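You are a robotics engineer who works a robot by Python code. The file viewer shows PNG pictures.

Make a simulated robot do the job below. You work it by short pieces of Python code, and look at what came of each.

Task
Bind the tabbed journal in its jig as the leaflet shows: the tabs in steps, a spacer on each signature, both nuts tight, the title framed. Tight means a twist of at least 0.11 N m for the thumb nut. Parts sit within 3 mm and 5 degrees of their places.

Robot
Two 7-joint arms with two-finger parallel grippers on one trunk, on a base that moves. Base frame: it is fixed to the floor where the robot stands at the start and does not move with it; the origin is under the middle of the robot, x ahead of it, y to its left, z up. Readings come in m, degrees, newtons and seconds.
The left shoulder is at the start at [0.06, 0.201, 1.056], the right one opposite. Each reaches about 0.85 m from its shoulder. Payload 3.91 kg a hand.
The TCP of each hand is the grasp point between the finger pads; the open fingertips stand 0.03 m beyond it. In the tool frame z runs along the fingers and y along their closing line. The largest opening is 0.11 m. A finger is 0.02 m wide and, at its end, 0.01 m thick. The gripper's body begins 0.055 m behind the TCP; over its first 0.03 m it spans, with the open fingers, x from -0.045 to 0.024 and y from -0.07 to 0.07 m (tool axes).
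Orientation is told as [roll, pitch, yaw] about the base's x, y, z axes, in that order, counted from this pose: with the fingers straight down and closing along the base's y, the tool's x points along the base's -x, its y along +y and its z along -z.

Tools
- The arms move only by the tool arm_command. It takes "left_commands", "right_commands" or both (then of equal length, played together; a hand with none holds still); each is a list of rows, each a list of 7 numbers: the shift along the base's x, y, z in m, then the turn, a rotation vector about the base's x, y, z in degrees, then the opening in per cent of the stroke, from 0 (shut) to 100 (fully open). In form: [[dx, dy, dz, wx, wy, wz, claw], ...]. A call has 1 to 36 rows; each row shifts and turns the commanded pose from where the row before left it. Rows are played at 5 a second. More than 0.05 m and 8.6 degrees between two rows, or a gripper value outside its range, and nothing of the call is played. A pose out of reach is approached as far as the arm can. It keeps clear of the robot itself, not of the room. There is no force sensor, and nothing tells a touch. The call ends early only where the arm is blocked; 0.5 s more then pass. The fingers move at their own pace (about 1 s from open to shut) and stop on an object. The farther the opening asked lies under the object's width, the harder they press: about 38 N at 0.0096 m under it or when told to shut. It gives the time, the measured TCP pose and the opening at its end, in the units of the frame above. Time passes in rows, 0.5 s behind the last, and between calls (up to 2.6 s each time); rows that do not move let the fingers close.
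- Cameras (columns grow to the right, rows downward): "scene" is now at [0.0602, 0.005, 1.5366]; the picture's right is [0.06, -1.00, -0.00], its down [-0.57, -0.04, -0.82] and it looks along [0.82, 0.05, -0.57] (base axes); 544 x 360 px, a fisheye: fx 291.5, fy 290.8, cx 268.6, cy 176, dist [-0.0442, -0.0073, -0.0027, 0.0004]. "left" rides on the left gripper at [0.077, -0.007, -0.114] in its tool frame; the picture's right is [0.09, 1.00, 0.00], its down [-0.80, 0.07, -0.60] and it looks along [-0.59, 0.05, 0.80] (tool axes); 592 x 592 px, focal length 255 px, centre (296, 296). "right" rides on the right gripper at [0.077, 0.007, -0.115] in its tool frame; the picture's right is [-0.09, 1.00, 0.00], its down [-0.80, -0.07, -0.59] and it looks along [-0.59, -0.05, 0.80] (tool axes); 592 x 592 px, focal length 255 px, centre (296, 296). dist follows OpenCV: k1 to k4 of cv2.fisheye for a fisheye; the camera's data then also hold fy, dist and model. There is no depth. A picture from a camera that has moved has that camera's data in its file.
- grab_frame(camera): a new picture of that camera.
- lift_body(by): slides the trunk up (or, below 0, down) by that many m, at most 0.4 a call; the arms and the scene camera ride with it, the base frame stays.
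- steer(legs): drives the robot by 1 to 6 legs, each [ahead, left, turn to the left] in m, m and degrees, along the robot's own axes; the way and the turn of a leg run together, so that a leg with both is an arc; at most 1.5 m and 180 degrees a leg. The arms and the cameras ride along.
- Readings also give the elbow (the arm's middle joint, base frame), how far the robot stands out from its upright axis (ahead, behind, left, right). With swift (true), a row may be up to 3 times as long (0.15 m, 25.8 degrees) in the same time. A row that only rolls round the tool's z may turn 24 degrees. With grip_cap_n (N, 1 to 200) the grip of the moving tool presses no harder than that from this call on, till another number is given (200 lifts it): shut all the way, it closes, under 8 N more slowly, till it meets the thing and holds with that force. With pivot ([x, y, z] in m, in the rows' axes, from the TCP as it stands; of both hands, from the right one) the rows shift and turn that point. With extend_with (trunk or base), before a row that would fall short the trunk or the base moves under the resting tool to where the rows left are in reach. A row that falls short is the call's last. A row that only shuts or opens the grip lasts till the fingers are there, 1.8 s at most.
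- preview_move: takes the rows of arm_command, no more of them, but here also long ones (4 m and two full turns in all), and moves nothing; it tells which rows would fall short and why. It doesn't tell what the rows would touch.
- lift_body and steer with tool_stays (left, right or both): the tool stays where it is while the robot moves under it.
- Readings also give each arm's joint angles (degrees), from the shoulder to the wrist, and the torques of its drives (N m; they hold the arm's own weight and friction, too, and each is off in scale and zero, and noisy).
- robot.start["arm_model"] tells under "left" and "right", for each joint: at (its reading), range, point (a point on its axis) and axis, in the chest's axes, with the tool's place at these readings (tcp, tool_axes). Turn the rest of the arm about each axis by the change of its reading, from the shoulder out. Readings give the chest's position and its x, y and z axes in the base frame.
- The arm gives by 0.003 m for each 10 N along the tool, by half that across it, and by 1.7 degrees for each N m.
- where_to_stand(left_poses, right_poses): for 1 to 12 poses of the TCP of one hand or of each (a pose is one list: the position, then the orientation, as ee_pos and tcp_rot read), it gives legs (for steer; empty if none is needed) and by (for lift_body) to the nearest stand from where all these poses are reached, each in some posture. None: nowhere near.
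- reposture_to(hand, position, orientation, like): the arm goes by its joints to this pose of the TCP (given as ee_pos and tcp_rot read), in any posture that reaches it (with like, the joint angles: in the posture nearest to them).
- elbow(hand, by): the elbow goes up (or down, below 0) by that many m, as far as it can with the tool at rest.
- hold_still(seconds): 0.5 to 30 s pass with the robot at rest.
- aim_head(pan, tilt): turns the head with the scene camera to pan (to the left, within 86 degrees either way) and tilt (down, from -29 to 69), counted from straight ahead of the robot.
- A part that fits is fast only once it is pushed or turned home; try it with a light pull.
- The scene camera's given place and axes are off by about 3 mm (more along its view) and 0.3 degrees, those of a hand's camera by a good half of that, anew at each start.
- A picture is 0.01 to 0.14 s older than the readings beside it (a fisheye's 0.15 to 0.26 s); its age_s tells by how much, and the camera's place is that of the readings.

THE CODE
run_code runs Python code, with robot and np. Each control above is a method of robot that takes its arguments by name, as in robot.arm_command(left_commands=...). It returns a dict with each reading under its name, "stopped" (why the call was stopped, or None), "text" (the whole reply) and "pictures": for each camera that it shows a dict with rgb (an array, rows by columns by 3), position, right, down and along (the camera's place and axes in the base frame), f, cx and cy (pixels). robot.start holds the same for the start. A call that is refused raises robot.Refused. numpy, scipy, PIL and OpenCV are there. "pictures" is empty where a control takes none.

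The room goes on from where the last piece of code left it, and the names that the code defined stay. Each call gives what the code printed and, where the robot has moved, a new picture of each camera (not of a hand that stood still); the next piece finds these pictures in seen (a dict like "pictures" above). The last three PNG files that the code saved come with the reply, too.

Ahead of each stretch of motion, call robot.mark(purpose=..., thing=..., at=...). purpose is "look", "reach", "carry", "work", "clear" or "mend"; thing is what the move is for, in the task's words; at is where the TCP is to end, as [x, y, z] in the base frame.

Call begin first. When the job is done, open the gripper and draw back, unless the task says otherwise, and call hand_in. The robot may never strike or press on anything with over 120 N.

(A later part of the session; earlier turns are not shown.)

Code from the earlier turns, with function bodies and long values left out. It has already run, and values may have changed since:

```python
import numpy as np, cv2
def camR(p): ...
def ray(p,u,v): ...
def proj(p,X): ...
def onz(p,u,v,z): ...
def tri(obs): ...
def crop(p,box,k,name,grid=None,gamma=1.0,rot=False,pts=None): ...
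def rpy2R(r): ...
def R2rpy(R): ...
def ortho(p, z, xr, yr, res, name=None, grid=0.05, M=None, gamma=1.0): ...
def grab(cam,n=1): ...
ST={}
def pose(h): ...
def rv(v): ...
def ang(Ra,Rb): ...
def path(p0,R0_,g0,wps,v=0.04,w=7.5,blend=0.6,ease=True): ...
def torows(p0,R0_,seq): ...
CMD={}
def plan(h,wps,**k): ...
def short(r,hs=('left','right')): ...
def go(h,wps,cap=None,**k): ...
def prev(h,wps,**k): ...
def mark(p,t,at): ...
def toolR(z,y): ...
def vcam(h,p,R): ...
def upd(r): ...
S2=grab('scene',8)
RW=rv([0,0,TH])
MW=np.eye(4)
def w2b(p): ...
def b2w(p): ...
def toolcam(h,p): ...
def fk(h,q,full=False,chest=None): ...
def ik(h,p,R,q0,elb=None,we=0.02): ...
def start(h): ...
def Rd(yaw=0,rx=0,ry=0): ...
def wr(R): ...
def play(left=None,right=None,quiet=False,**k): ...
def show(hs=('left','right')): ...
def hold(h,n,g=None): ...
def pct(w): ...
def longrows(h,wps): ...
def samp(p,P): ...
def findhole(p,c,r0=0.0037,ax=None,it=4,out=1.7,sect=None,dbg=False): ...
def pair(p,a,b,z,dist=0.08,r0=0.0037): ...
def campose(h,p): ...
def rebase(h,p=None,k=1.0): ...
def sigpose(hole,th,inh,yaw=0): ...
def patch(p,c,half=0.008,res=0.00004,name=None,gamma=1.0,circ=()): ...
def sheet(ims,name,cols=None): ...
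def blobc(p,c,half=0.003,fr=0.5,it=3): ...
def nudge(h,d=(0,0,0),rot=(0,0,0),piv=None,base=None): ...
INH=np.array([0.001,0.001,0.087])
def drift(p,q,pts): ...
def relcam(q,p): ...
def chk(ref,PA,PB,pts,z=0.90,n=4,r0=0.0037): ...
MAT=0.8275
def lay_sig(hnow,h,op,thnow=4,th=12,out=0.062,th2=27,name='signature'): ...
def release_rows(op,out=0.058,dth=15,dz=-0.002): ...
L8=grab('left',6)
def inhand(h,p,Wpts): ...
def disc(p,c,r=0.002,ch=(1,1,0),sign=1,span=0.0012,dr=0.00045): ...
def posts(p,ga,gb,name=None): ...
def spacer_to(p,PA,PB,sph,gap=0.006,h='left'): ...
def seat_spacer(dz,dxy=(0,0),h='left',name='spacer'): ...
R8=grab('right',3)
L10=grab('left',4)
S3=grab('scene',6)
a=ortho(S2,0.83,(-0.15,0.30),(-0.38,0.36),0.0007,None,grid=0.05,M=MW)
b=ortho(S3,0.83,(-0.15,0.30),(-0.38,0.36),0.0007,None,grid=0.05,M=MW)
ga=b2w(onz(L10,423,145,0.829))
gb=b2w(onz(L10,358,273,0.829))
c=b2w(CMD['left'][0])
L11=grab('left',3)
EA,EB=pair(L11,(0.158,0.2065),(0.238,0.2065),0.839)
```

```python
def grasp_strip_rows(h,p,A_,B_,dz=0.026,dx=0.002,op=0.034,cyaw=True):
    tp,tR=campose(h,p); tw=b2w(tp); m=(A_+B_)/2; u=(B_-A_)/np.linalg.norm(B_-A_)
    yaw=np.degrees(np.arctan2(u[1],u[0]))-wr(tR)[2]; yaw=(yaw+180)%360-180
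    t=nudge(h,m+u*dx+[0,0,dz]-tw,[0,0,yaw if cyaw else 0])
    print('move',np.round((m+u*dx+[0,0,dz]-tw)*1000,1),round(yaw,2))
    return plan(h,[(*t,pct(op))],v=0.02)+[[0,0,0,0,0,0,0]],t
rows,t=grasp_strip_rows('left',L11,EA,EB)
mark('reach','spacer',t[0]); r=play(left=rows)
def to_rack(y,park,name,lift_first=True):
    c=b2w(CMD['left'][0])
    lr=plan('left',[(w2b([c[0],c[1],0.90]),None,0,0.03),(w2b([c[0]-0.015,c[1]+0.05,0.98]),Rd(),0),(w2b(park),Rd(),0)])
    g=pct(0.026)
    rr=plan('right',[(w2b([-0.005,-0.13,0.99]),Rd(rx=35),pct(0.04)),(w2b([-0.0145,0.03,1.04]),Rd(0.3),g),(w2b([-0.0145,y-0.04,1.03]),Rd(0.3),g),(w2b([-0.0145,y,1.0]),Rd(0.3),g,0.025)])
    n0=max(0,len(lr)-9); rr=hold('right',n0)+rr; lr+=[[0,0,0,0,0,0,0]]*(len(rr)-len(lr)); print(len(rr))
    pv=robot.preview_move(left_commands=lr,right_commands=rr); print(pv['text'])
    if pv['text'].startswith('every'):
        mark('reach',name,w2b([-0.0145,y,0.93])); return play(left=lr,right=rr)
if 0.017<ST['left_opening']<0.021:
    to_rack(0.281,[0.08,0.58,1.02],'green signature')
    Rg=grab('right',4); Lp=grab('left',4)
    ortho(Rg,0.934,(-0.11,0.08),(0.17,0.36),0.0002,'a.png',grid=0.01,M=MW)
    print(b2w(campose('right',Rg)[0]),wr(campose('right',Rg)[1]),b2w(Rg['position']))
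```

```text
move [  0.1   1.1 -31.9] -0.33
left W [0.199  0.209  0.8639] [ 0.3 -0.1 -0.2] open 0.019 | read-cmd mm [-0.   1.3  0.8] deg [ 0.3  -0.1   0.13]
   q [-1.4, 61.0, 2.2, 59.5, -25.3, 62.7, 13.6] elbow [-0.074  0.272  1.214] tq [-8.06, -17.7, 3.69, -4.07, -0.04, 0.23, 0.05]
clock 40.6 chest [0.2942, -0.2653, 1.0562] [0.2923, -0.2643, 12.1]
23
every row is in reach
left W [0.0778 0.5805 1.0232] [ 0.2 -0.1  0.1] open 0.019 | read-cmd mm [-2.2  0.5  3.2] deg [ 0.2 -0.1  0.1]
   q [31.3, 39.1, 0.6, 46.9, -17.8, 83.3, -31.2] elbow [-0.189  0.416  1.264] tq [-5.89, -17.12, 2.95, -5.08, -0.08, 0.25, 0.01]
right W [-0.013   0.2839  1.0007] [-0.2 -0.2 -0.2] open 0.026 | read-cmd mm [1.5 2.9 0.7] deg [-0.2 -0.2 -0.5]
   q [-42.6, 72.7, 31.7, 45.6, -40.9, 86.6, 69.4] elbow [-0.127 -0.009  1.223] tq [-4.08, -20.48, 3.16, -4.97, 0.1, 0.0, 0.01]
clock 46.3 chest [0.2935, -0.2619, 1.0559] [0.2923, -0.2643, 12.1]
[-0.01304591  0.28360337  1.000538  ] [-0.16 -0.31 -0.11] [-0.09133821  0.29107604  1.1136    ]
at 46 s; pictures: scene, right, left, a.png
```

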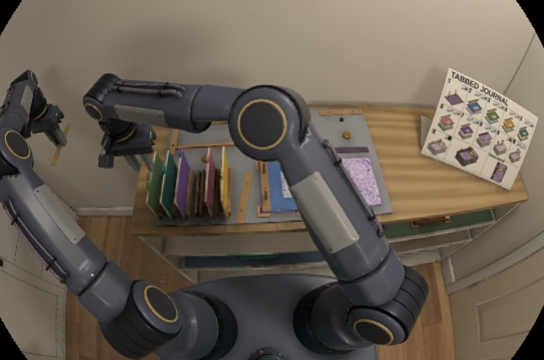

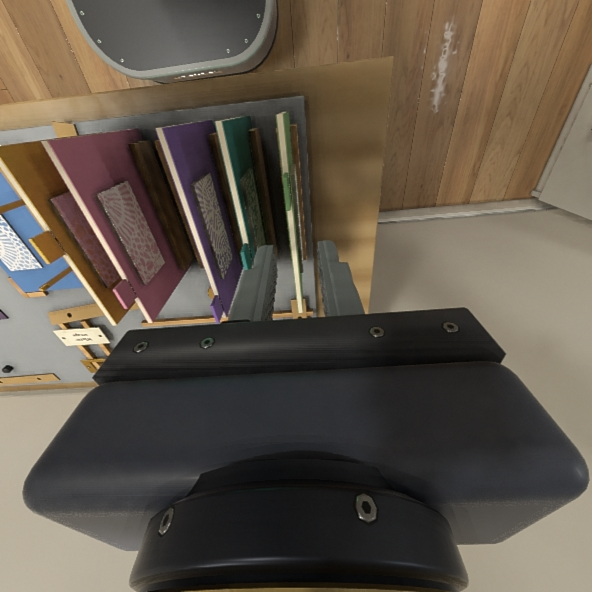

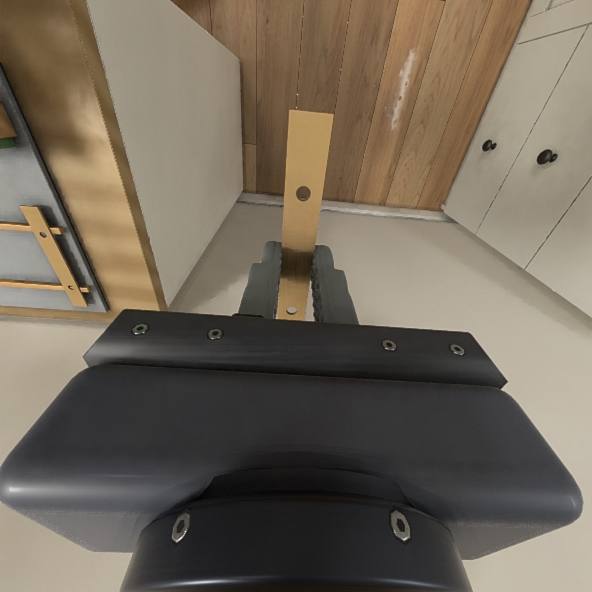

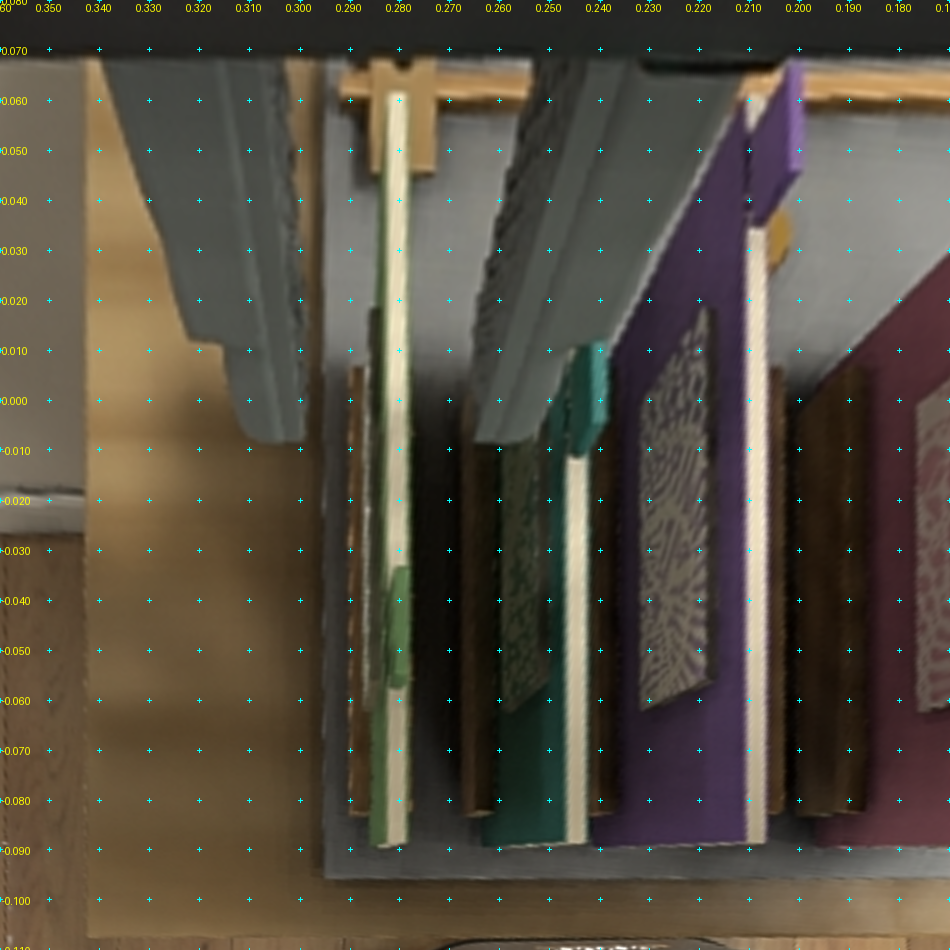

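```python
def grip_sig(p,x,y,name,z=0.929):
    tw=b2w(campose('right',p)[0]); t=nudge('right',[x-tw[0]-0.0005,y+0.0015-tw[1],z-tw[2]])
    mark('reach',name,t[0])
    r=play(right=plan('right',[(*t,pct(0.024))],v=0.03)+[[0,0,0,0,0,0,0]])
    return 0.005<ST['right_opening']<0.009
def carry_sig(name,zl=1.075,obs=(0.045,0.045,0.94)):
    pS,RS=sigpose([0,-0.023,0.905],4,INH); RS=RW@rv([0,-0.3,0])@RW.T@RS
    c=b2w(CMD['right'][0])
    rr=plan('right',[(w2b([c[0],c[1],0.975]),None,0,0.025),(w2b([c[0],c[1],zl]),None,0),(w2b([-0.007,min(0.03,c[1]-0.08),1.065]),Rd(rx=28),0),(pS+[0,0,0.025],RS,0),(pS,RS,0,0.012)])
    lr=plan('left',[(w2b([0.06,0.11,1.02]),Rd(),0),(w2b([obs[0],obs[1],1.0]),Rd(),0),(w2b(obs),Rd(),0,0.025)])
    lr=hold('left',max(len(rr)+3-len(lr),7))+lr; rr=rr+[[0,0,0,0,0,0,0]]*(len(lr)-len(rr))
    pv=robot.preview_move(left_commands=lr,right_commands=rr); print(len(rr),pv['text'])
    if pv['text'].startswith('every'):
        mark('carry',name,pS); return play(left=lr,right=rr)
def measure_sig():
    p=grab('left',4)
    PA,PB=posts(p,w2b([-0.039,0.001,0.8937]),w2b([0.041,0.0005,0.8937]))
    return p,PA,PB
def sp_inhand(h,p):
    tp,tR=campose(h,p); a,b=[b2w(tp+tR@np.array([x,0,0.026])) for x in (0.042,-0.038)]
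    A_,B_=pair(p,a[:2],b[:2],a[2]); o=inhand(h,p,[A_,B_]); print('in hand',np.round(o,4)); return o
SPH=sp_inhand('left',Lp)
if grip_sig(Rg,-0.0137,0.2805,'green signature'):
    r=carry_sig('green signature')
    if r:
        Lo,PA,PB=measure_sig()
        crop(Lo,(130,40,330,300),4,'b.png',grid=10)
```

```text
holes [0.037  0.581  1.0001] [0.1169 0.5815 1.0001] mid [0.0769 0.5813 1.0001] yaw 0.31 dia 7.52 7.48 res 0.03 0.08
in hand [[ 0.0414 -0.0004  0.0236]
 [-0.0386 -0.0003  0.0238]]
right W [-0.016   0.2816  0.9298] [-0.2 -0.  -0.3] open 0.0073 | read-cmd mm [-0.3  2.2  1.3] deg [-0.2  0.  -0.6]
   q [-39.6, 76.3, 31.0, 52.7, -43.4, 77.5, 72.3] elbow [-0.111 -0.008  1.202] tq [-4.2, -20.9, 3.66, -4.11, 0.13, 0.15, 0.03]
clock 47.9 chest [0.2936, -0.2617, 1.0564] [0.2923, -0.2643, 12.1]
25 every row is in reach
left W [0.0419 0.0428 0.9412] [0.1 0.1 0.2] open 0.019 | read-cmd mm [-3.1 -2.2  1.2] deg [0.1 0.1 0.2]
   q [-20.7, 44.0, 8.2, 91.4, -28.1, 57.8, 44.2] elbow [-0.152  0.228  1.311] tq [-5.74, -13.45, 4.44, -3.84, 0.02, 0.3, -0.02]
right W [ 9.000e-04 -1.090e-01  9.113e-01] [85.9  0.1 -0.3] open 0.0073 | read-cmd mm [-0.1  0.9  1.2] deg [-0.1  0.4 -0.3]
   q [70.8, 82.0, 68.2, 103.3, -10.7, 53.0, -11.7] elbow [-0.247 -0.495  0.992] tq [-3.05, -13.36, 6.58, 2.07, 1.09, 0.27, 0.02]
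clock 54.0 chest [0.2942, -0.2659, 1.0559] [0.2923, -0.2643, 12.1]
posts [-3.820e-02 -3.000e-04  8.934e-01] [ 4.180e-02 -4.000e-04  8.934e-01] mid [ 1.800e-03 -3.000e-04  8.934e-01] yaw -0.05 score 16.8 12.6
at 54 s; pictures: scene, right, left, b.png
```

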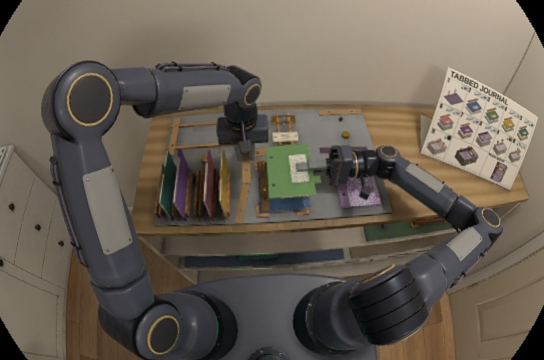

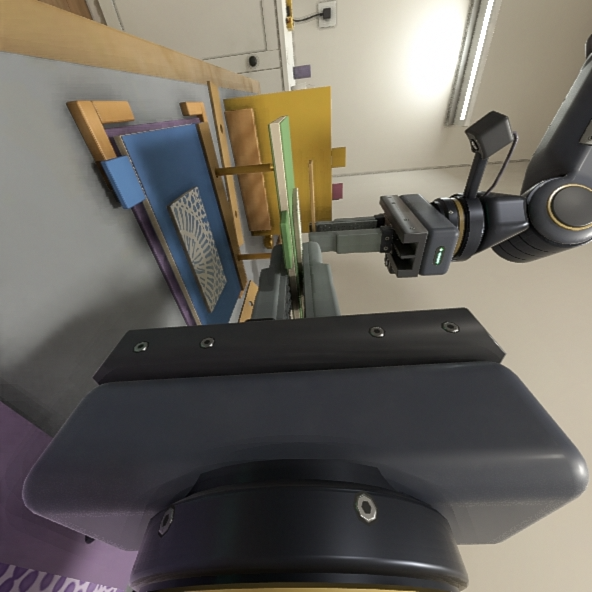

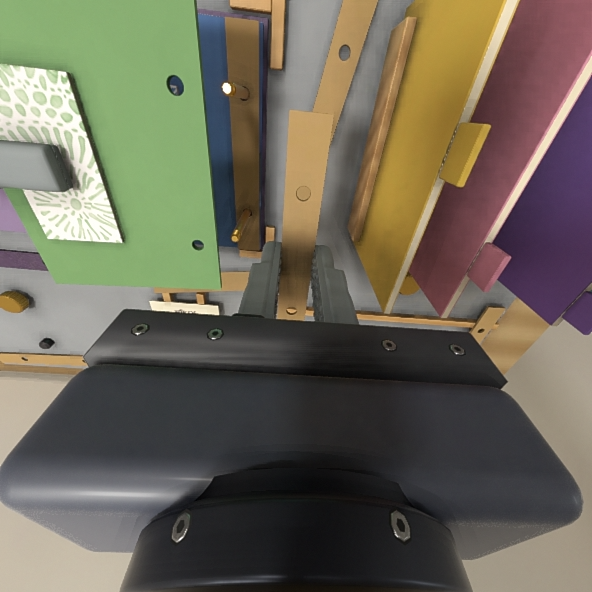

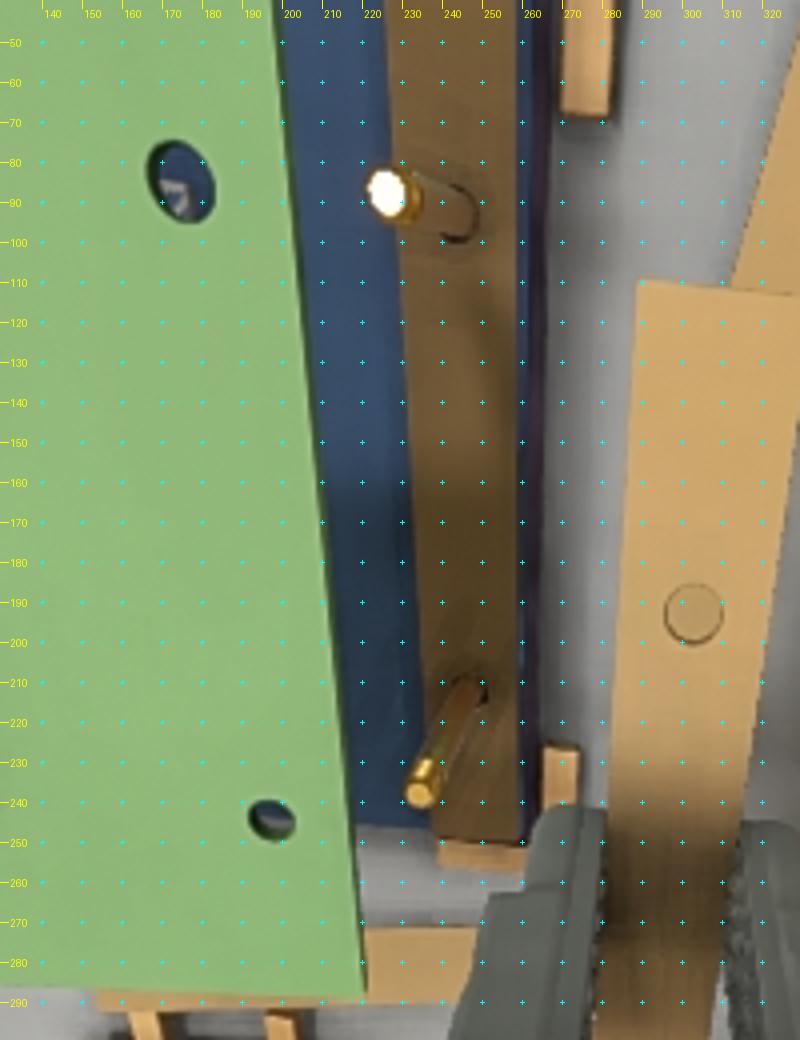

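```python
def sig_holes(p):
    tp,tR=pose('right'); c=b2w(tp+tR@INH)
    best=None
    a,b=c+[-0.04,0,0],c+[0.04,0,0]
    # coarse: darkest/most different blob near the guess
    out=[]
    for g in (a,b):
        gg=np.linspace(-0.012,0.010,111); gx=np.linspace(-0.012,0.012,121); Xg,Yg=np.meshgrid(gx,gg,indexing='ij')
        V=samp(p,w2b(g)+Xg[...,None]*RW[:,0]+Yg[...,None]*RW[:,1]); d=np.linalg.norm(V-np.median(V.reshape(-1,3),0),axis=2)
        k=(np.hypot(*np.meshgrid(np.arange(-18,19),np.arange(-18,19)))<18).astype(np.float32)
        s_=cv2.filter2D(np.minimum(d,50).astype(np.float32),-1,k,borderType=cv2.BORDER_CONSTANT); i=np.unravel_index(s_.argmax(),s_.shape)
        out.append(g[:2]+[Xg[i],Yg[i]])
    return pair(p,out[0],out[1],c[2])
def over_posts(p,PA,PB,name,gap=0.0068):
    HA,HB=sig_holes(p); d=(PA+PB-HA-HB)/2+[0,0.0003,gap]
    yaw=np.degrees(np.arctan2((PB-PA)[1],0.08)-np.arctan2((HB-HA)[1],0.08)); print('move',np.round(d*1000,1),round(yaw,2))
    assert abs(d[0])<0.008 and 0.012<d[1]<0.035 and abs(d[2])<0.01 and abs(yaw)<2
    t=nudge('right',d,[0,0,yaw],INH); t0=nudge('right',[d[0]*0.8,d[1]*0.8,d[2]*0.3],[0,0,yaw],INH)
    mark('carry',name,t[0]); return go('right',[(*t0,0),(*t,0,0.006)],v=0.012)
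REFP=[((-0.0654,0.0646,0.8298),0.0038)]
over_posts(Lo,PA,PB,'green signature')
need,yaw,q=chk(Lo,PA,PB,REFP)
```

```text
holes [-0.0366 -0.0215  0.9043] [ 0.0434 -0.0218  0.9043] mid [ 0.0034 -0.0217  0.9043] yaw -0.27 dia 7.54 7.33 res 0.02 0.07
move [-1.6 21.6 -4.1] 0.22
right W [ 6.000e-04 -8.650e-02  9.067e-01] [85.9  0.3  0.1] open 0.0073 | read-cmd mm [0.8 1.7 0.7] deg [-0.1   0.6  -0.12]
   q [68.4, 83.2, 67.0, 104.4, -11.1, 49.7, -11.8] elbow [-0.23  -0.489  0.987] tq [-3.17, -13.73, 6.42, 2.43, 1.04, 0.17, 0.01]
clock 55.3 chest [0.2942, -0.2659, 1.0559] [0.2923, -0.2643, 12.1]
drift mm [[0.12 0.06 0.  ]]
holes [-3.860e-02  8.000e-04  9.001e-01] [0.0414 0.0011 0.9001] mid [0.0014 0.001  0.9001] yaw 0.16 dia 7.43 7.31 res 0.03 0.09
need mm [ 0.56 -1.21 -6.67] yaw -0.21
at 55 s; pictures: scene, right, a.png
```

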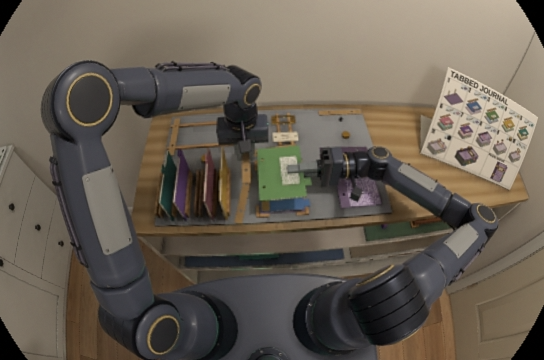

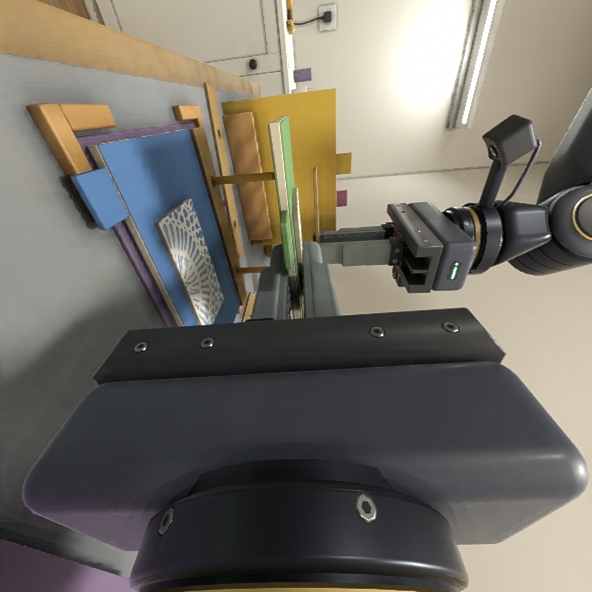

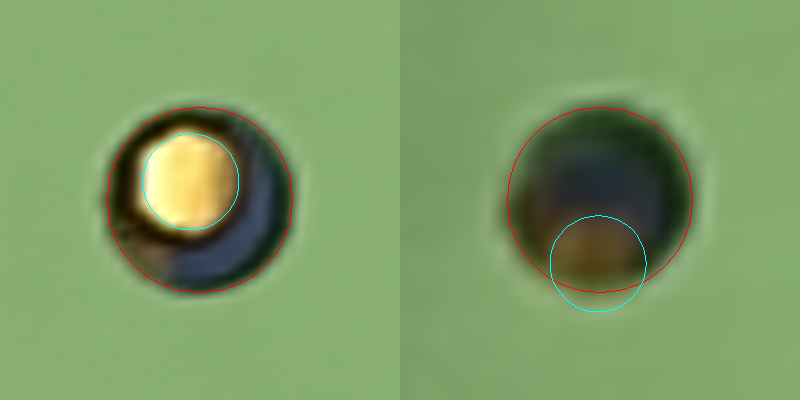

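```python
def thread_sig(need,yaw,ky=-0.0004):
    t1=nudge('right',[need[0],need[1]+0.0003-ky,-0.0015],[0,0,yaw*0.7],INH); dz=need[2]-0.004+0.0015
    t2=nudge('right',[0,0,dz*0.45],base=t1); t3=nudge('right',[0,0,dz],base=t1)
    return play(right=torows(*CMD['right'],[(*t1,0),(*t2,0),(*t3,0)]))
thread_sig(need,yaw)
need,yaw,q=chk(Lo,PA,PB,REFP,z=0.89)
```

```text
right W [ 4.000e-04 -8.780e-02  8.964e-01] [85.9  0.3  0. ] open 0.0073 | read-cmd mm [0.2 1.  1.1] deg [-0.1   0.6  -0.07]
   q [68.9, 85.3, 66.6, 103.5, -13.1, 50.2, -11.9] elbow [-0.232 -0.489  0.976] tq [-3.79, -13.55, 6.57, 2.73, 1.08, 0.15, 0.03]
clock 56.3 chest [0.2952, -0.2658, 1.0577] [0.2923, -0.2643, 12.1]
drift mm [[-0.01  0.05  0.  ]]
holes [-3.870e-02  7.000e-04  8.898e-01] [4.130e-02 5.000e-04 8.898e-01] mid [1.300e-03 6.000e-04 8.898e-01] yaw -0.14 dia 7.34 7.83 res 0.11 0.21
need mm [ 0.46 -0.84  3.55] yaw 0.08
at 56 s; pictures: scene, right, a.png
```

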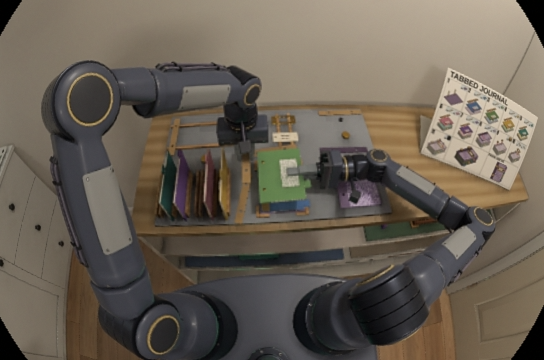

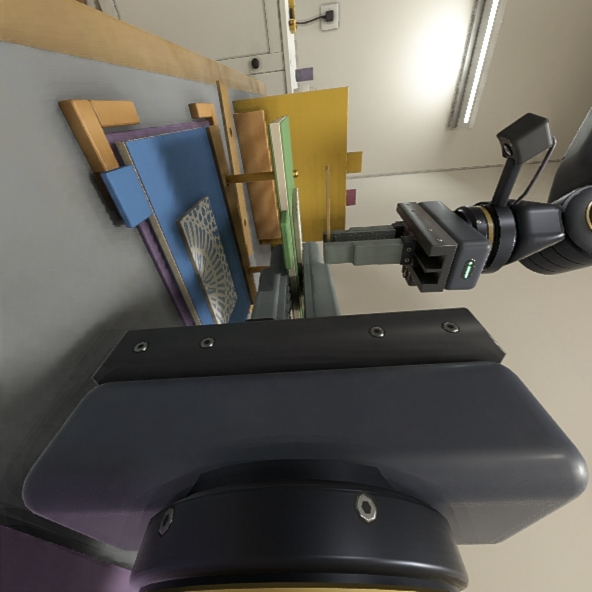

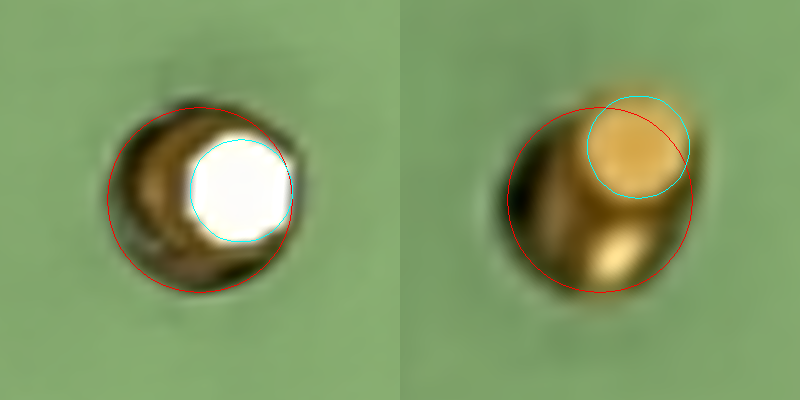

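```python
def lay_and_release(need,hnow,h,op,name,th=12,out=0.058,dth=15):
    t1=nudge('right',[need[0]*0.5-0.0004,need[1]*0.7-0.0008,h-hnow],[-(th-4),0,0],INH+[0,-0.002,0])
    mark('carry',name,t1[0]); play(right=plan('right',[(*t1,0)],v=0.008,w=3),quiet=True)
    rows,t4=release_rows(op,out,dth); mark('clear',name,t4[0]); return play(right=rows)
r=lay_and_release(need,0.8898-MAT,0.037,0.040,'green signature')
Lo=grab('left',4); Rs=grab('right',3)
PA,PB=posts(Lo,w2b(PA),w2b(PB))
crop(Rs,(180,80,400,320),4,'a.png',grid=20)
crop(Lo,(30,0,380,330),3,'b.png',grid=20)
```

```text
right W [ 0.0024 -0.1575  0.9154] [63.1  0.2 -0.2] open 0.0399 | read-cmd mm [ 2.5  1.3 -0.2] deg [ 0.1   0.45 -0.38]
   q [69.2, 62.1, 66.3, 105.2, -15.9, 53.1, -3.2] elbow [-0.25 -0.5   1.11] tq [-3.17, -13.97, 6.08, -0.46, 0.91, 0.07, -0.05]
clock 60.4 chest [0.2935, -0.267, 1.0564] [0.2923, -0.2643, 12.1]
posts [-3.820e-02 -4.000e-04  8.929e-01] [ 4.180e-02 -5.000e-04  8.929e-01] mid [ 1.800e-03 -4.000e-04  8.929e-01] yaw -0.07 score 16.2 9.8
at 60 s; pictures: scene, right, a.png, b.png
```

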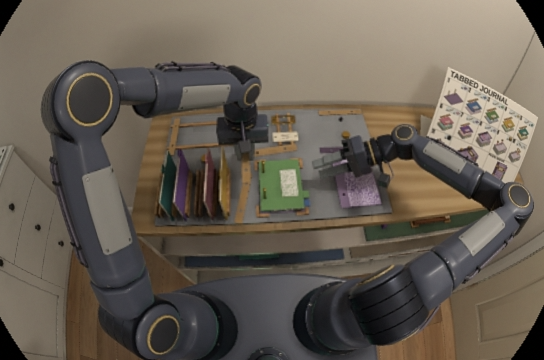

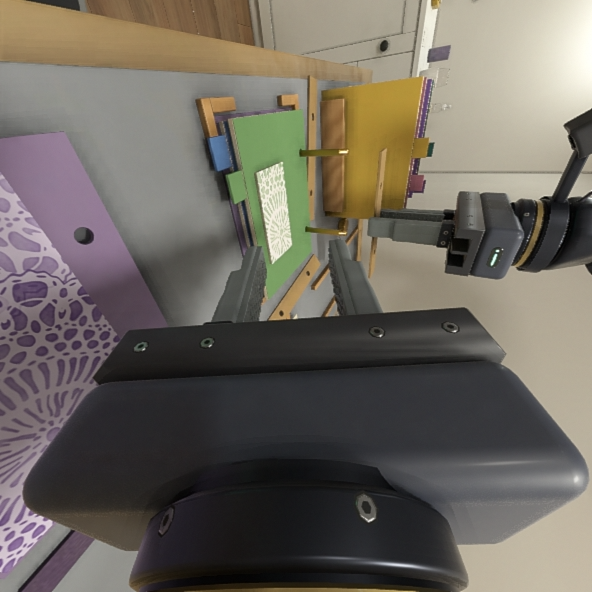

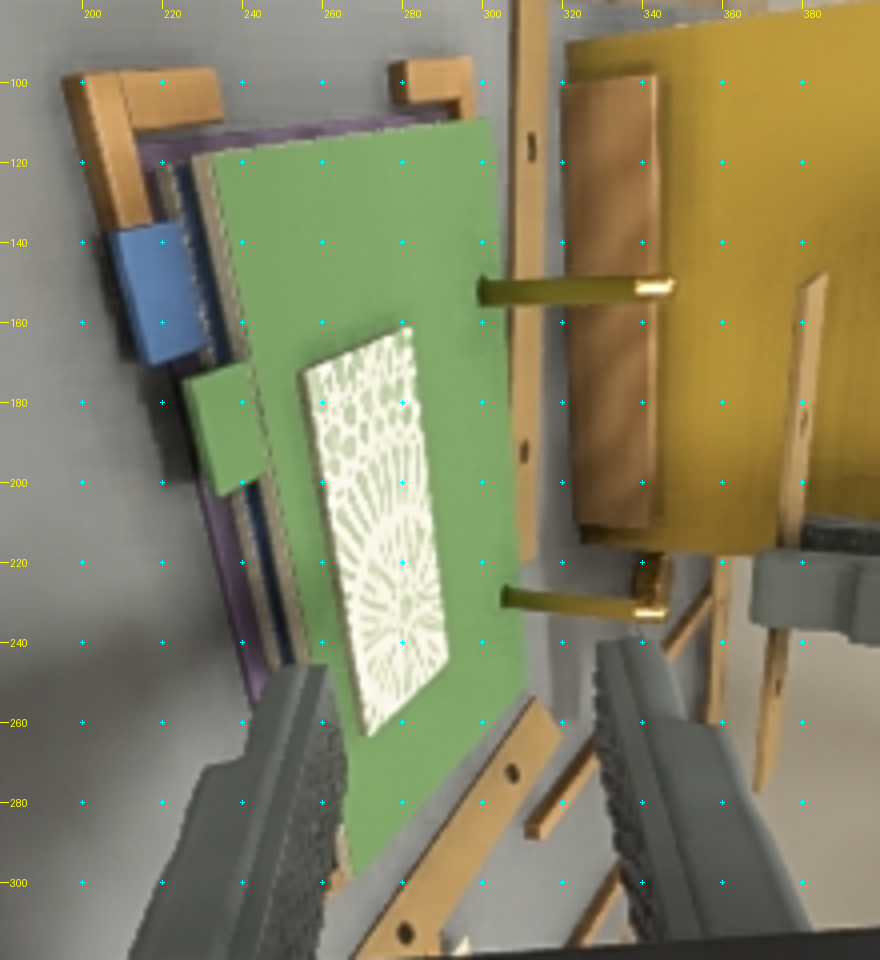

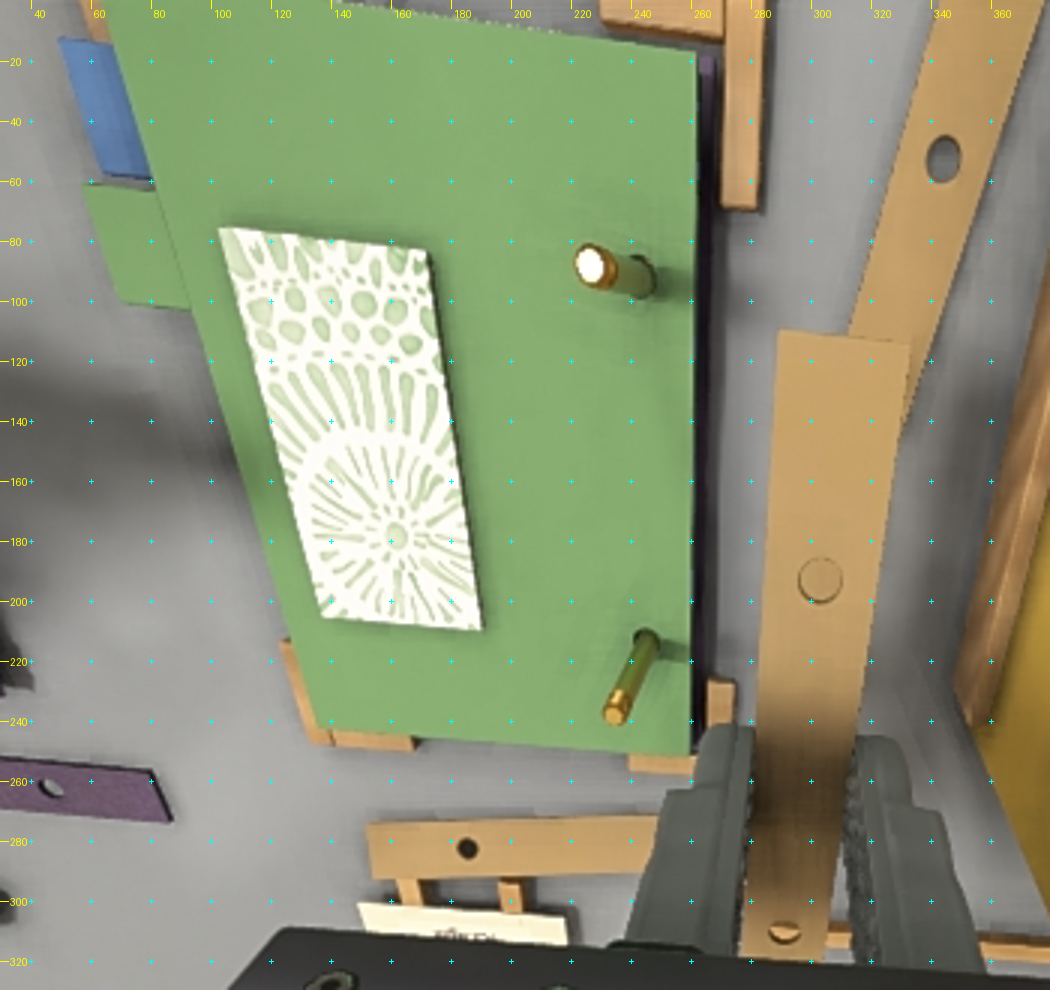

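```python
def height_by(p,uv1,uv2,dist):
    a=onz(p,*uv1,0.84); b=onz(p,*uv2,0.84); C=p['position']; return C[2]+(0.84-C[2])*dist/np.linalg.norm(a-b)
print('pocket z: blue',height_by(L8,(176.5,82.3),(193,205.7),0.08),'green',height_by(Lo,(171.7,83.3),(190,210),0.08))
def near_post(h,sph,gap,name='a.png',n=3,r0=0.0037):
    p=grab(h,n); tp,tR=campose(h,p); a,b=[b2w(tp+tR@x) for x in sph]
    g=w2b([a[0],a[1],a[2]-gap])
    c,sc=disc(p,disc(p,g,span=0.0022,dr=0.0005)[0],dr=0.0005); d=b2w(c)-a
    print('hole',np.round(a,4),'post-hole mm',np.round(d*1000,2),'score %.1f'%sc,'rot',wr(tR))
    sheet([patch(p,w2b(a),circ=[(w2b(a),r0,'red'),(c,0.002,'cyan')],gamma=0.8),patch(p,w2b(b),circ=[(w2b(b),r0,'red'),(w2b(b+d),0.002,'cyan')],gamma=0.8)],name,2)
    return d,a,p
def spacer_over(h,p,PA,PB,sph,name='spacer',gap=0.006):
    t=spacer_to(p,PA,PB,sph,gap,h); mark('carry',name,t[0]-[0,0,0.04])
    return go(h,[(t[0]+[0,0,0.006],t[1],0),(*t,0,0.008)],v=0.02)
spacer_over('left',Lo,PA,PB,SPH)
d,a,p=near_post('left',SPH,0.006)
R7=grab('right',3); crop(R7,(290,100,390,320),4,'b.png',grid=10)
```

```text
pocket z: blue 0.8395345207823175 green 0.8471173113074294
left W [0.0048 0.0015 0.9231] [ 0.1  0.1 -0.2] open 0.019 | read-cmd mm [-0.2 -1.1  1.7] deg [0.1  0.1  0.21]
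   q [-26.7, 45.9, 8.0, 96.0, -28.5, 53.4, 51.9] elbow [-0.153  0.201  1.314] tq [-5.97, -13.04, 4.07, -3.39, -0.07, 0.14, 0.05]
clock 61.9 chest [0.2935, -0.2671, 1.0565] [0.2923, -0.2643, 12.1]
hole [-0.0354  0.0023  0.8983] post-hole mm [-2.   -1.51 -6.  ] score 3.4 rot [ 0.07  0.1  -0.19]
at 62 s; pictures: scene, left, a.png, b.png
```

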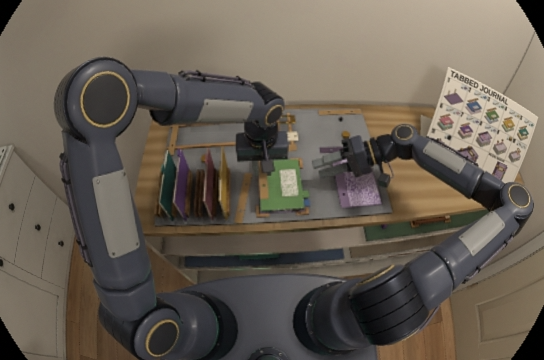

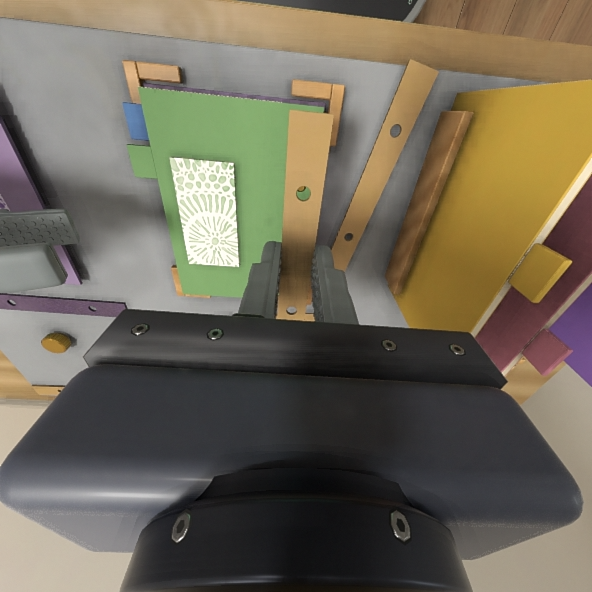

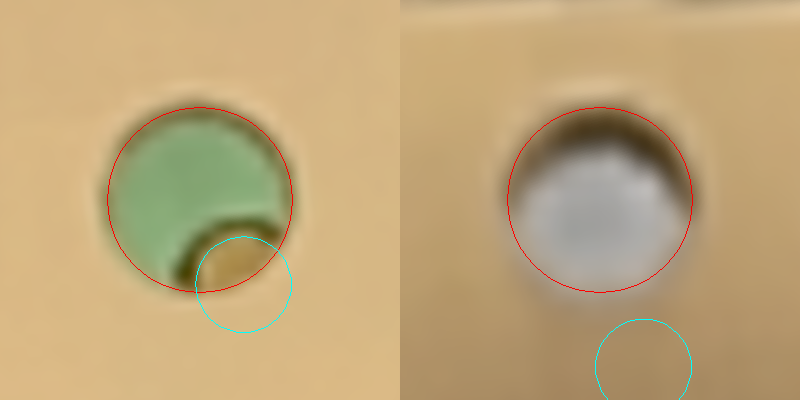

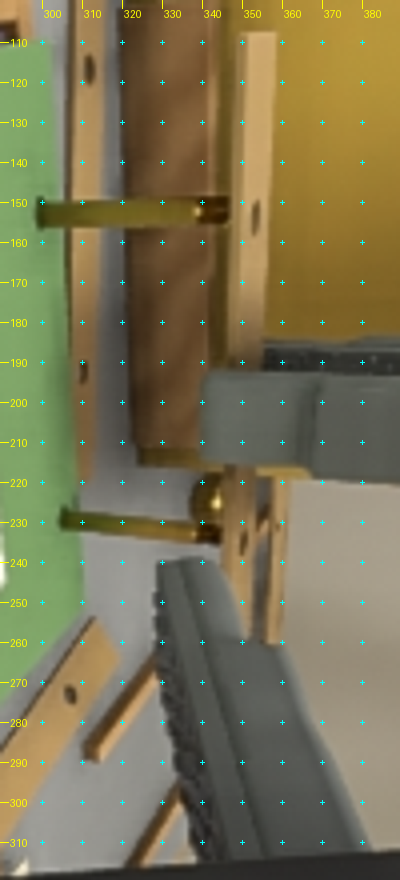

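```python
t1=nudge('left',[-0.0022,-0.0018,-0.0015])
r=play(left=torows(*CMD['left'],[(*t1,0)]))
d,a,p=near_post('left',SPH,0.0045)
```

```text
left W [ 3.700e-03 -6.000e-04  9.206e-01] [ 0.1  0.1 -0.2] open 0.019 | read-cmd mm [ 0.9 -1.4  0.7] deg [0.1  0.1  0.21]
   q [-27.0, 46.0, 7.9, 96.3, -28.6, 53.1, 52.3] elbow [-0.15   0.197  1.313] tq [-5.18, -13.4, 4.23, -3.49, 0.04, 0.25, -0.03]
clock 62.5 chest [0.2934, -0.2672, 1.0565] [0.2923, -0.2643, 12.1]
hole [-3.960e-02  6.000e-04  8.961e-01] post-hole mm [ 0.64  0.34 -4.5 ] score 13.3 rot [ 0.09 -0.02 -0.26]
at 62 s; pictures: scene, a.png
```

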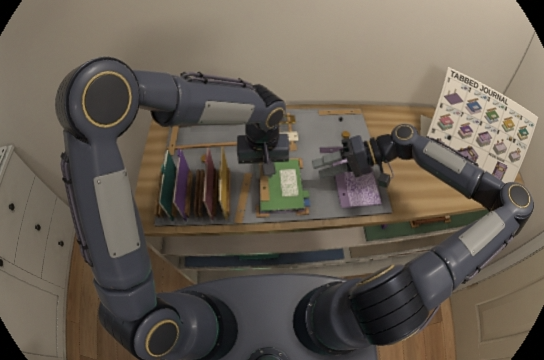

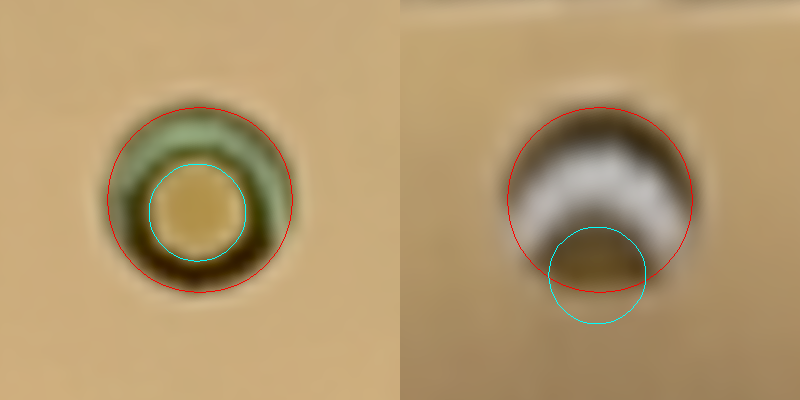

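```python
def seat_spacer(dz,dxy=(0,0),h='left',name='spacer',drift=(-0.0003,-0.0010),op=0.031):
    t1=nudge(h,[dxy[0],dxy[1],-0.002]); t2=nudge(h,[0,0,-0.0035],base=t1); t3=nudge(h,[0,0,-0.005],base=t2)
    t=nudge(h,[dxy[0]+drift[0],dxy[1]+drift[1],dz]); mark('carry',name,t[0])
    n=max(1,int(np.ceil((-dz-0.0105)/0.012))); seq=[(*t1,0),(*t2,0),(*t3,0)]
    for i in range(1,n+1):
        f=i/n; f=f*(1.25-0.25*f) if n>1 else f
        seq.append((t3[0]+(t[0]-t3[0])*f,t[1],0))
    r=play(**{h:torows(*CMD[h],seq)},quiet=True); p=grab(h,1); show([h])
    return p
p=seat_spacer(-0.0437,(0.0002,-0.0003))
crop(p,(250,160,350,330),4,'a.png',grid=10)
```

```text
left W [ 1.700e-03 -6.000e-04  8.764e-01] [ 0.1  0.1 -0.2] open 0.019 | read-cmd mm [-1.  -0.1  0.2] deg [0.1  0.1  0.21]
   q [-26.8, 50.8, 5.9, 97.7, -30.5, 46.7, 53.8] elbow [-0.133  0.186  1.297] tq [-5.96, -13.93, 4.05, -3.0, -0.04, 0.3, 0.0]
clock 64.2 chest [0.2935, -0.2672, 1.0565] [0.2924, -0.2644, 12.1]
at 64 s; pictures: scene, left, a.png
```

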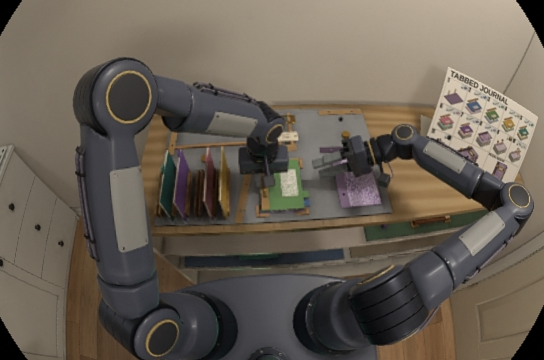

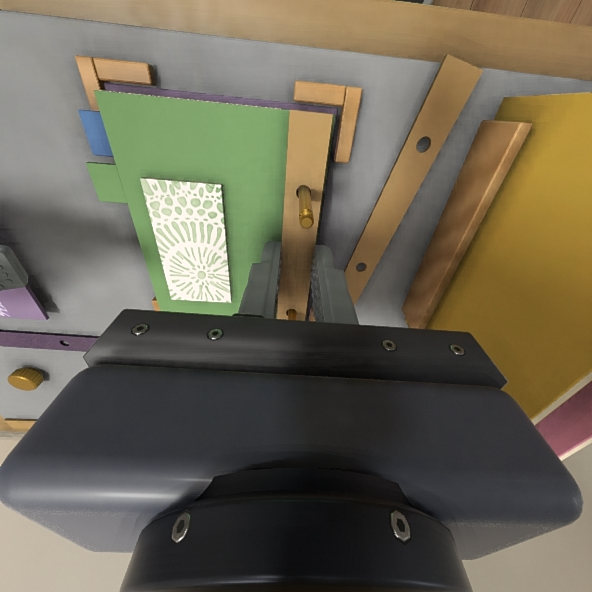

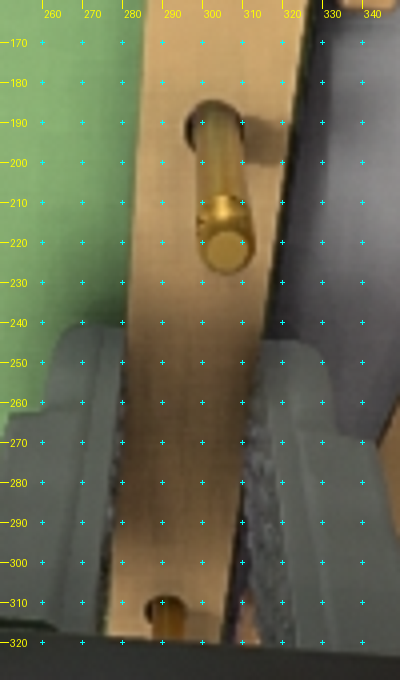

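```python
def leave_to(wps,h='left',op=0.031,name='spacer',nxt='spacer',at=None):
    c=b2w(CMD[h][0]); mark('clear',name,w2b([c[0],c[1],0.935]))
    play(**{h:hold(h,1,pct(op))},quiet=True)
    mark('reach',nxt,at if at is not None else wps[-1][0])
    return go(h,[(w2b([c[0],c[1],0.935]),None,pct(0.036),0.03)]+wps)
g=pct(0.036)
r=leave_to([(w2b([0.12,0.06,0.945]),Rd(),g),(w2b([0.198,0.272,0.92]),Rd(),g),(w2b([0.198,0.272,0.895]),Rd(),g,0.02)],at=w2b([0.198,0.272,0.865]))
Lq=grab('left',3); Rs=grab('right',3)
FA,FB=pair(Lq,(0.156,0.272),(0.236,0.272),0.839)
crop(Rs,(180,80,400,320),4,'a.png',grid=20)
```

```text
left W [0.1989 0.2718 0.8965] [ 0.2  0.2 -0.2] open 0.0358 | read-cmd mm [ 0.9 -0.2  1.5] deg [ 0.2  0.2 -0.2]
   q [6.0, 56.8, 7.6, 57.7, -28.9, 68.0, 8.5] elbow [-0.089  0.315  1.219] tq [-7.41, -17.84, 3.87, -4.1, -0.1, 0.14, 0.05]
clock 68.2 chest [0.2941, -0.2662, 1.0557] [0.2923, -0.2643, 12.1]
holes [0.1571 0.2719 0.8383] [0.2371 0.2715 0.8383] mid [0.1971 0.2717 0.8383] yaw -0.26 dia 7.31 7.33 res 0.04 0.07
at 68 s; pictures: scene, left, a.png
```

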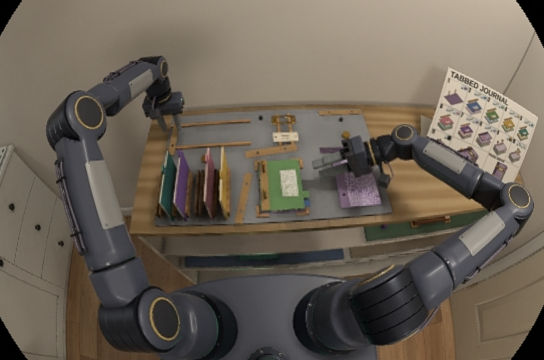

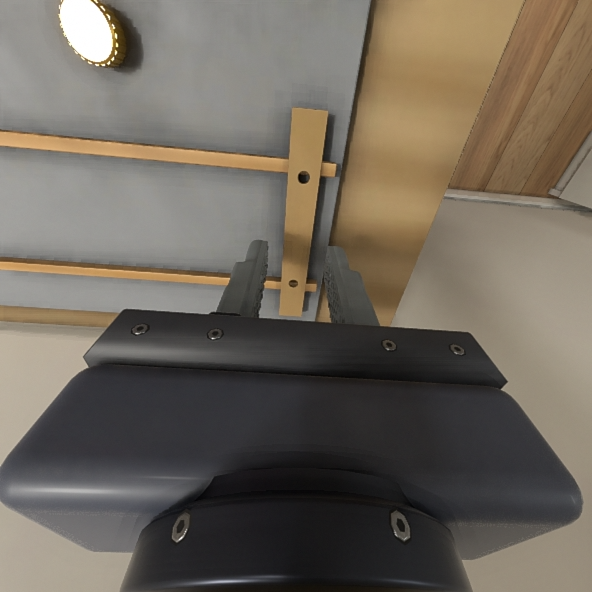

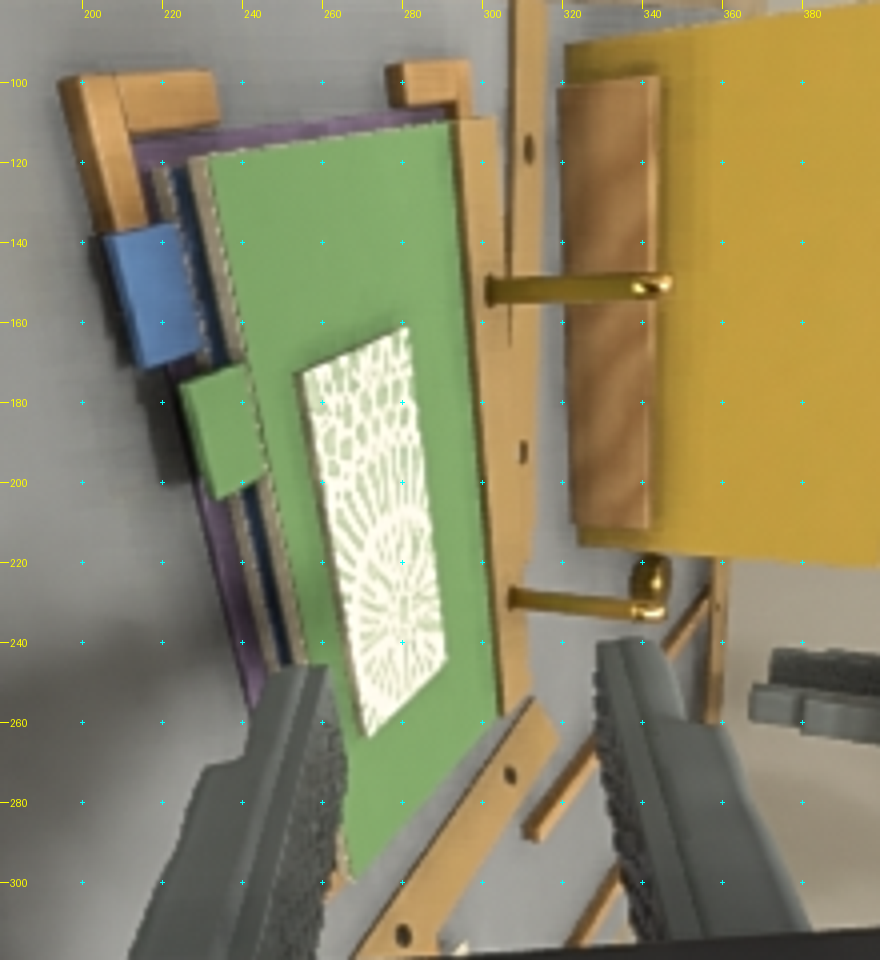

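```python
rows,t=grasp_strip_rows('left',Lq,FA,FB,dz=0.0275,dx=0.001)
mark('reach','spacer',t[0]); r=play(left=rows)
def to_rack(y,lw,name,n0=None):
    lr=plan('left',lw)
    g=pct(0.026)
    rr=plan('right',[(w2b([-0.005,-0.13,0.99]),Rd(rx=35),pct(0.04)),(w2b([-0.0145,0.02,1.035]),Rd(0.5),g),(w2b([-0.0145,y-0.03,1.025]),Rd(0.5),g),(w2b([-0.0145,y,0.995]),Rd(0.5),g,0.025)])
    n0=max(0,len(lr)-9) if n0 is None else n0; rr=hold('right',n0)+rr; lr+=[[0,0,0,0,0,0,lr[-1][6]]]*(len(rr)-len(lr)); print(len(rr))
    pv=robot.preview_move(left_commands=lr,right_commands=rr); print(pv['text'])
    if pv['text'].startswith('every'):
        mark('reach',name,w2b([-0.0145,y,0.93])); return play(left=lr,right=rr)
def rack_look(y):
    p=grab('right',3)
    ortho(p,0.934,(-0.11,0.08),(y-0.06,y+0.06),0.0002,'a.png',grid=0.01,M=MW)
    # bright top edge: centre line and ends
    xs=np.arange(-0.10,0.07,0.0002); ys=np.arange(y-0.012,y+0.012,0.0002); Xg,Yg=np.meshgrid(xs,ys,indexing='ij')
    V=samp(p,w2b(np.stack([Xg,Yg,np.full_like(Xg,0.934)],-1))).min(-1)
    m=V>0.6*np.percentile(V,97); rows_=np.nonzero((m.sum(1)>12)&(m.sum(1)<30))[0]
    yc=np.median([ys[m[i]].mean() for i in rows_]); j=np.abs(ys-yc)<0.001; on=np.nonzero(m[:,j].all(1))[0]
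    print('edge y %.4f x %.4f..%.4f'%(yc,xs[on[0]],xs[on[-1]]),'tcp',np.round(b2w(campose('right',p)[0]),4),wr(campose('right',p)[1]))
    return p,yc
if 0.017<ST['left_opening']<0.021:
    c=b2w(CMD['left'][0])
    if to_rack(0.100,[(w2b([c[0],c[1],0.90]),None,0,0.03),(w2b([0.17,0.31,1.02]),Rd(),0)],'yellow signature'):
        Rg,yc=rack_look(0.100); SPH=sp_inhand('left',grab('left',3))
```

```text
move [ -1.5   0.8 -29.7] 0.03
left W [0.1958 0.2716 0.8667] [0.3 0.  0.4] open 0.0186 | read-cmd mm [-0.7 -1.2  1.4] deg [0.3  0.   0.37]
   q [6.8, 58.6, 6.8, 59.4, -29.3, 63.9, 9.6] elbow [-0.085  0.316  1.21 ] tq [-7.73, -17.29, 4.11, -4.14, -0.05, 0.24, 0.0]
clock 69.6 chest [0.2941, -0.2662, 1.0557] [0.2923, -0.2643, 12.1]
13
every row is in reach
left W [0.1683 0.3097 1.0238] [0.2 0.  0.4] open 0.0186 | read-cmd mm [-1.7 -0.3  3.8] deg [0.2 0.  0.4]
   q [5.5, 42.7, 7.8, 58.1, -26.0, 80.4, 4.3] elbow [-0.144  0.327  1.284] tq [-7.22, -15.49, 3.99, -4.62, -0.07, 0.23, 0.03]
right W [-0.0169  0.1027  0.997 ] [-0.1 -0.1 -0.1] open 0.0264 | read-cmd mm [-2.4  2.7  2. ] deg [-0.1 -0.1 -0.6]
   q [-16.2, 50.4, 41.0, 87.6, -45.3, 75.1, 72.5] elbow [-0.114 -0.185  1.285] tq [-4.21, -15.17, 4.54, -4.47, 0.08, 0.06, -0.02]
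clock 73.4 chest [0.2937, -0.2645, 1.0555] [0.2923, -0.2643, 12.1]
edge y 0.0989 x -0.0954..0.0622 tcp [-0.0155  0.1004  0.9963] [-0.12 -0.19  0.03]
holes [0.129  0.308  0.9967] [0.209  0.308  0.9967] mid [0.169  0.308  0.9967] yaw -0.00 dia 8.07 7.42 res 0.05 0.12
in hand [[ 0.0399 -0.0001  0.0276]
 [-0.0401 -0.0005  0.0276]]
at 73 s; pictures: scene, right, left, a.png
```

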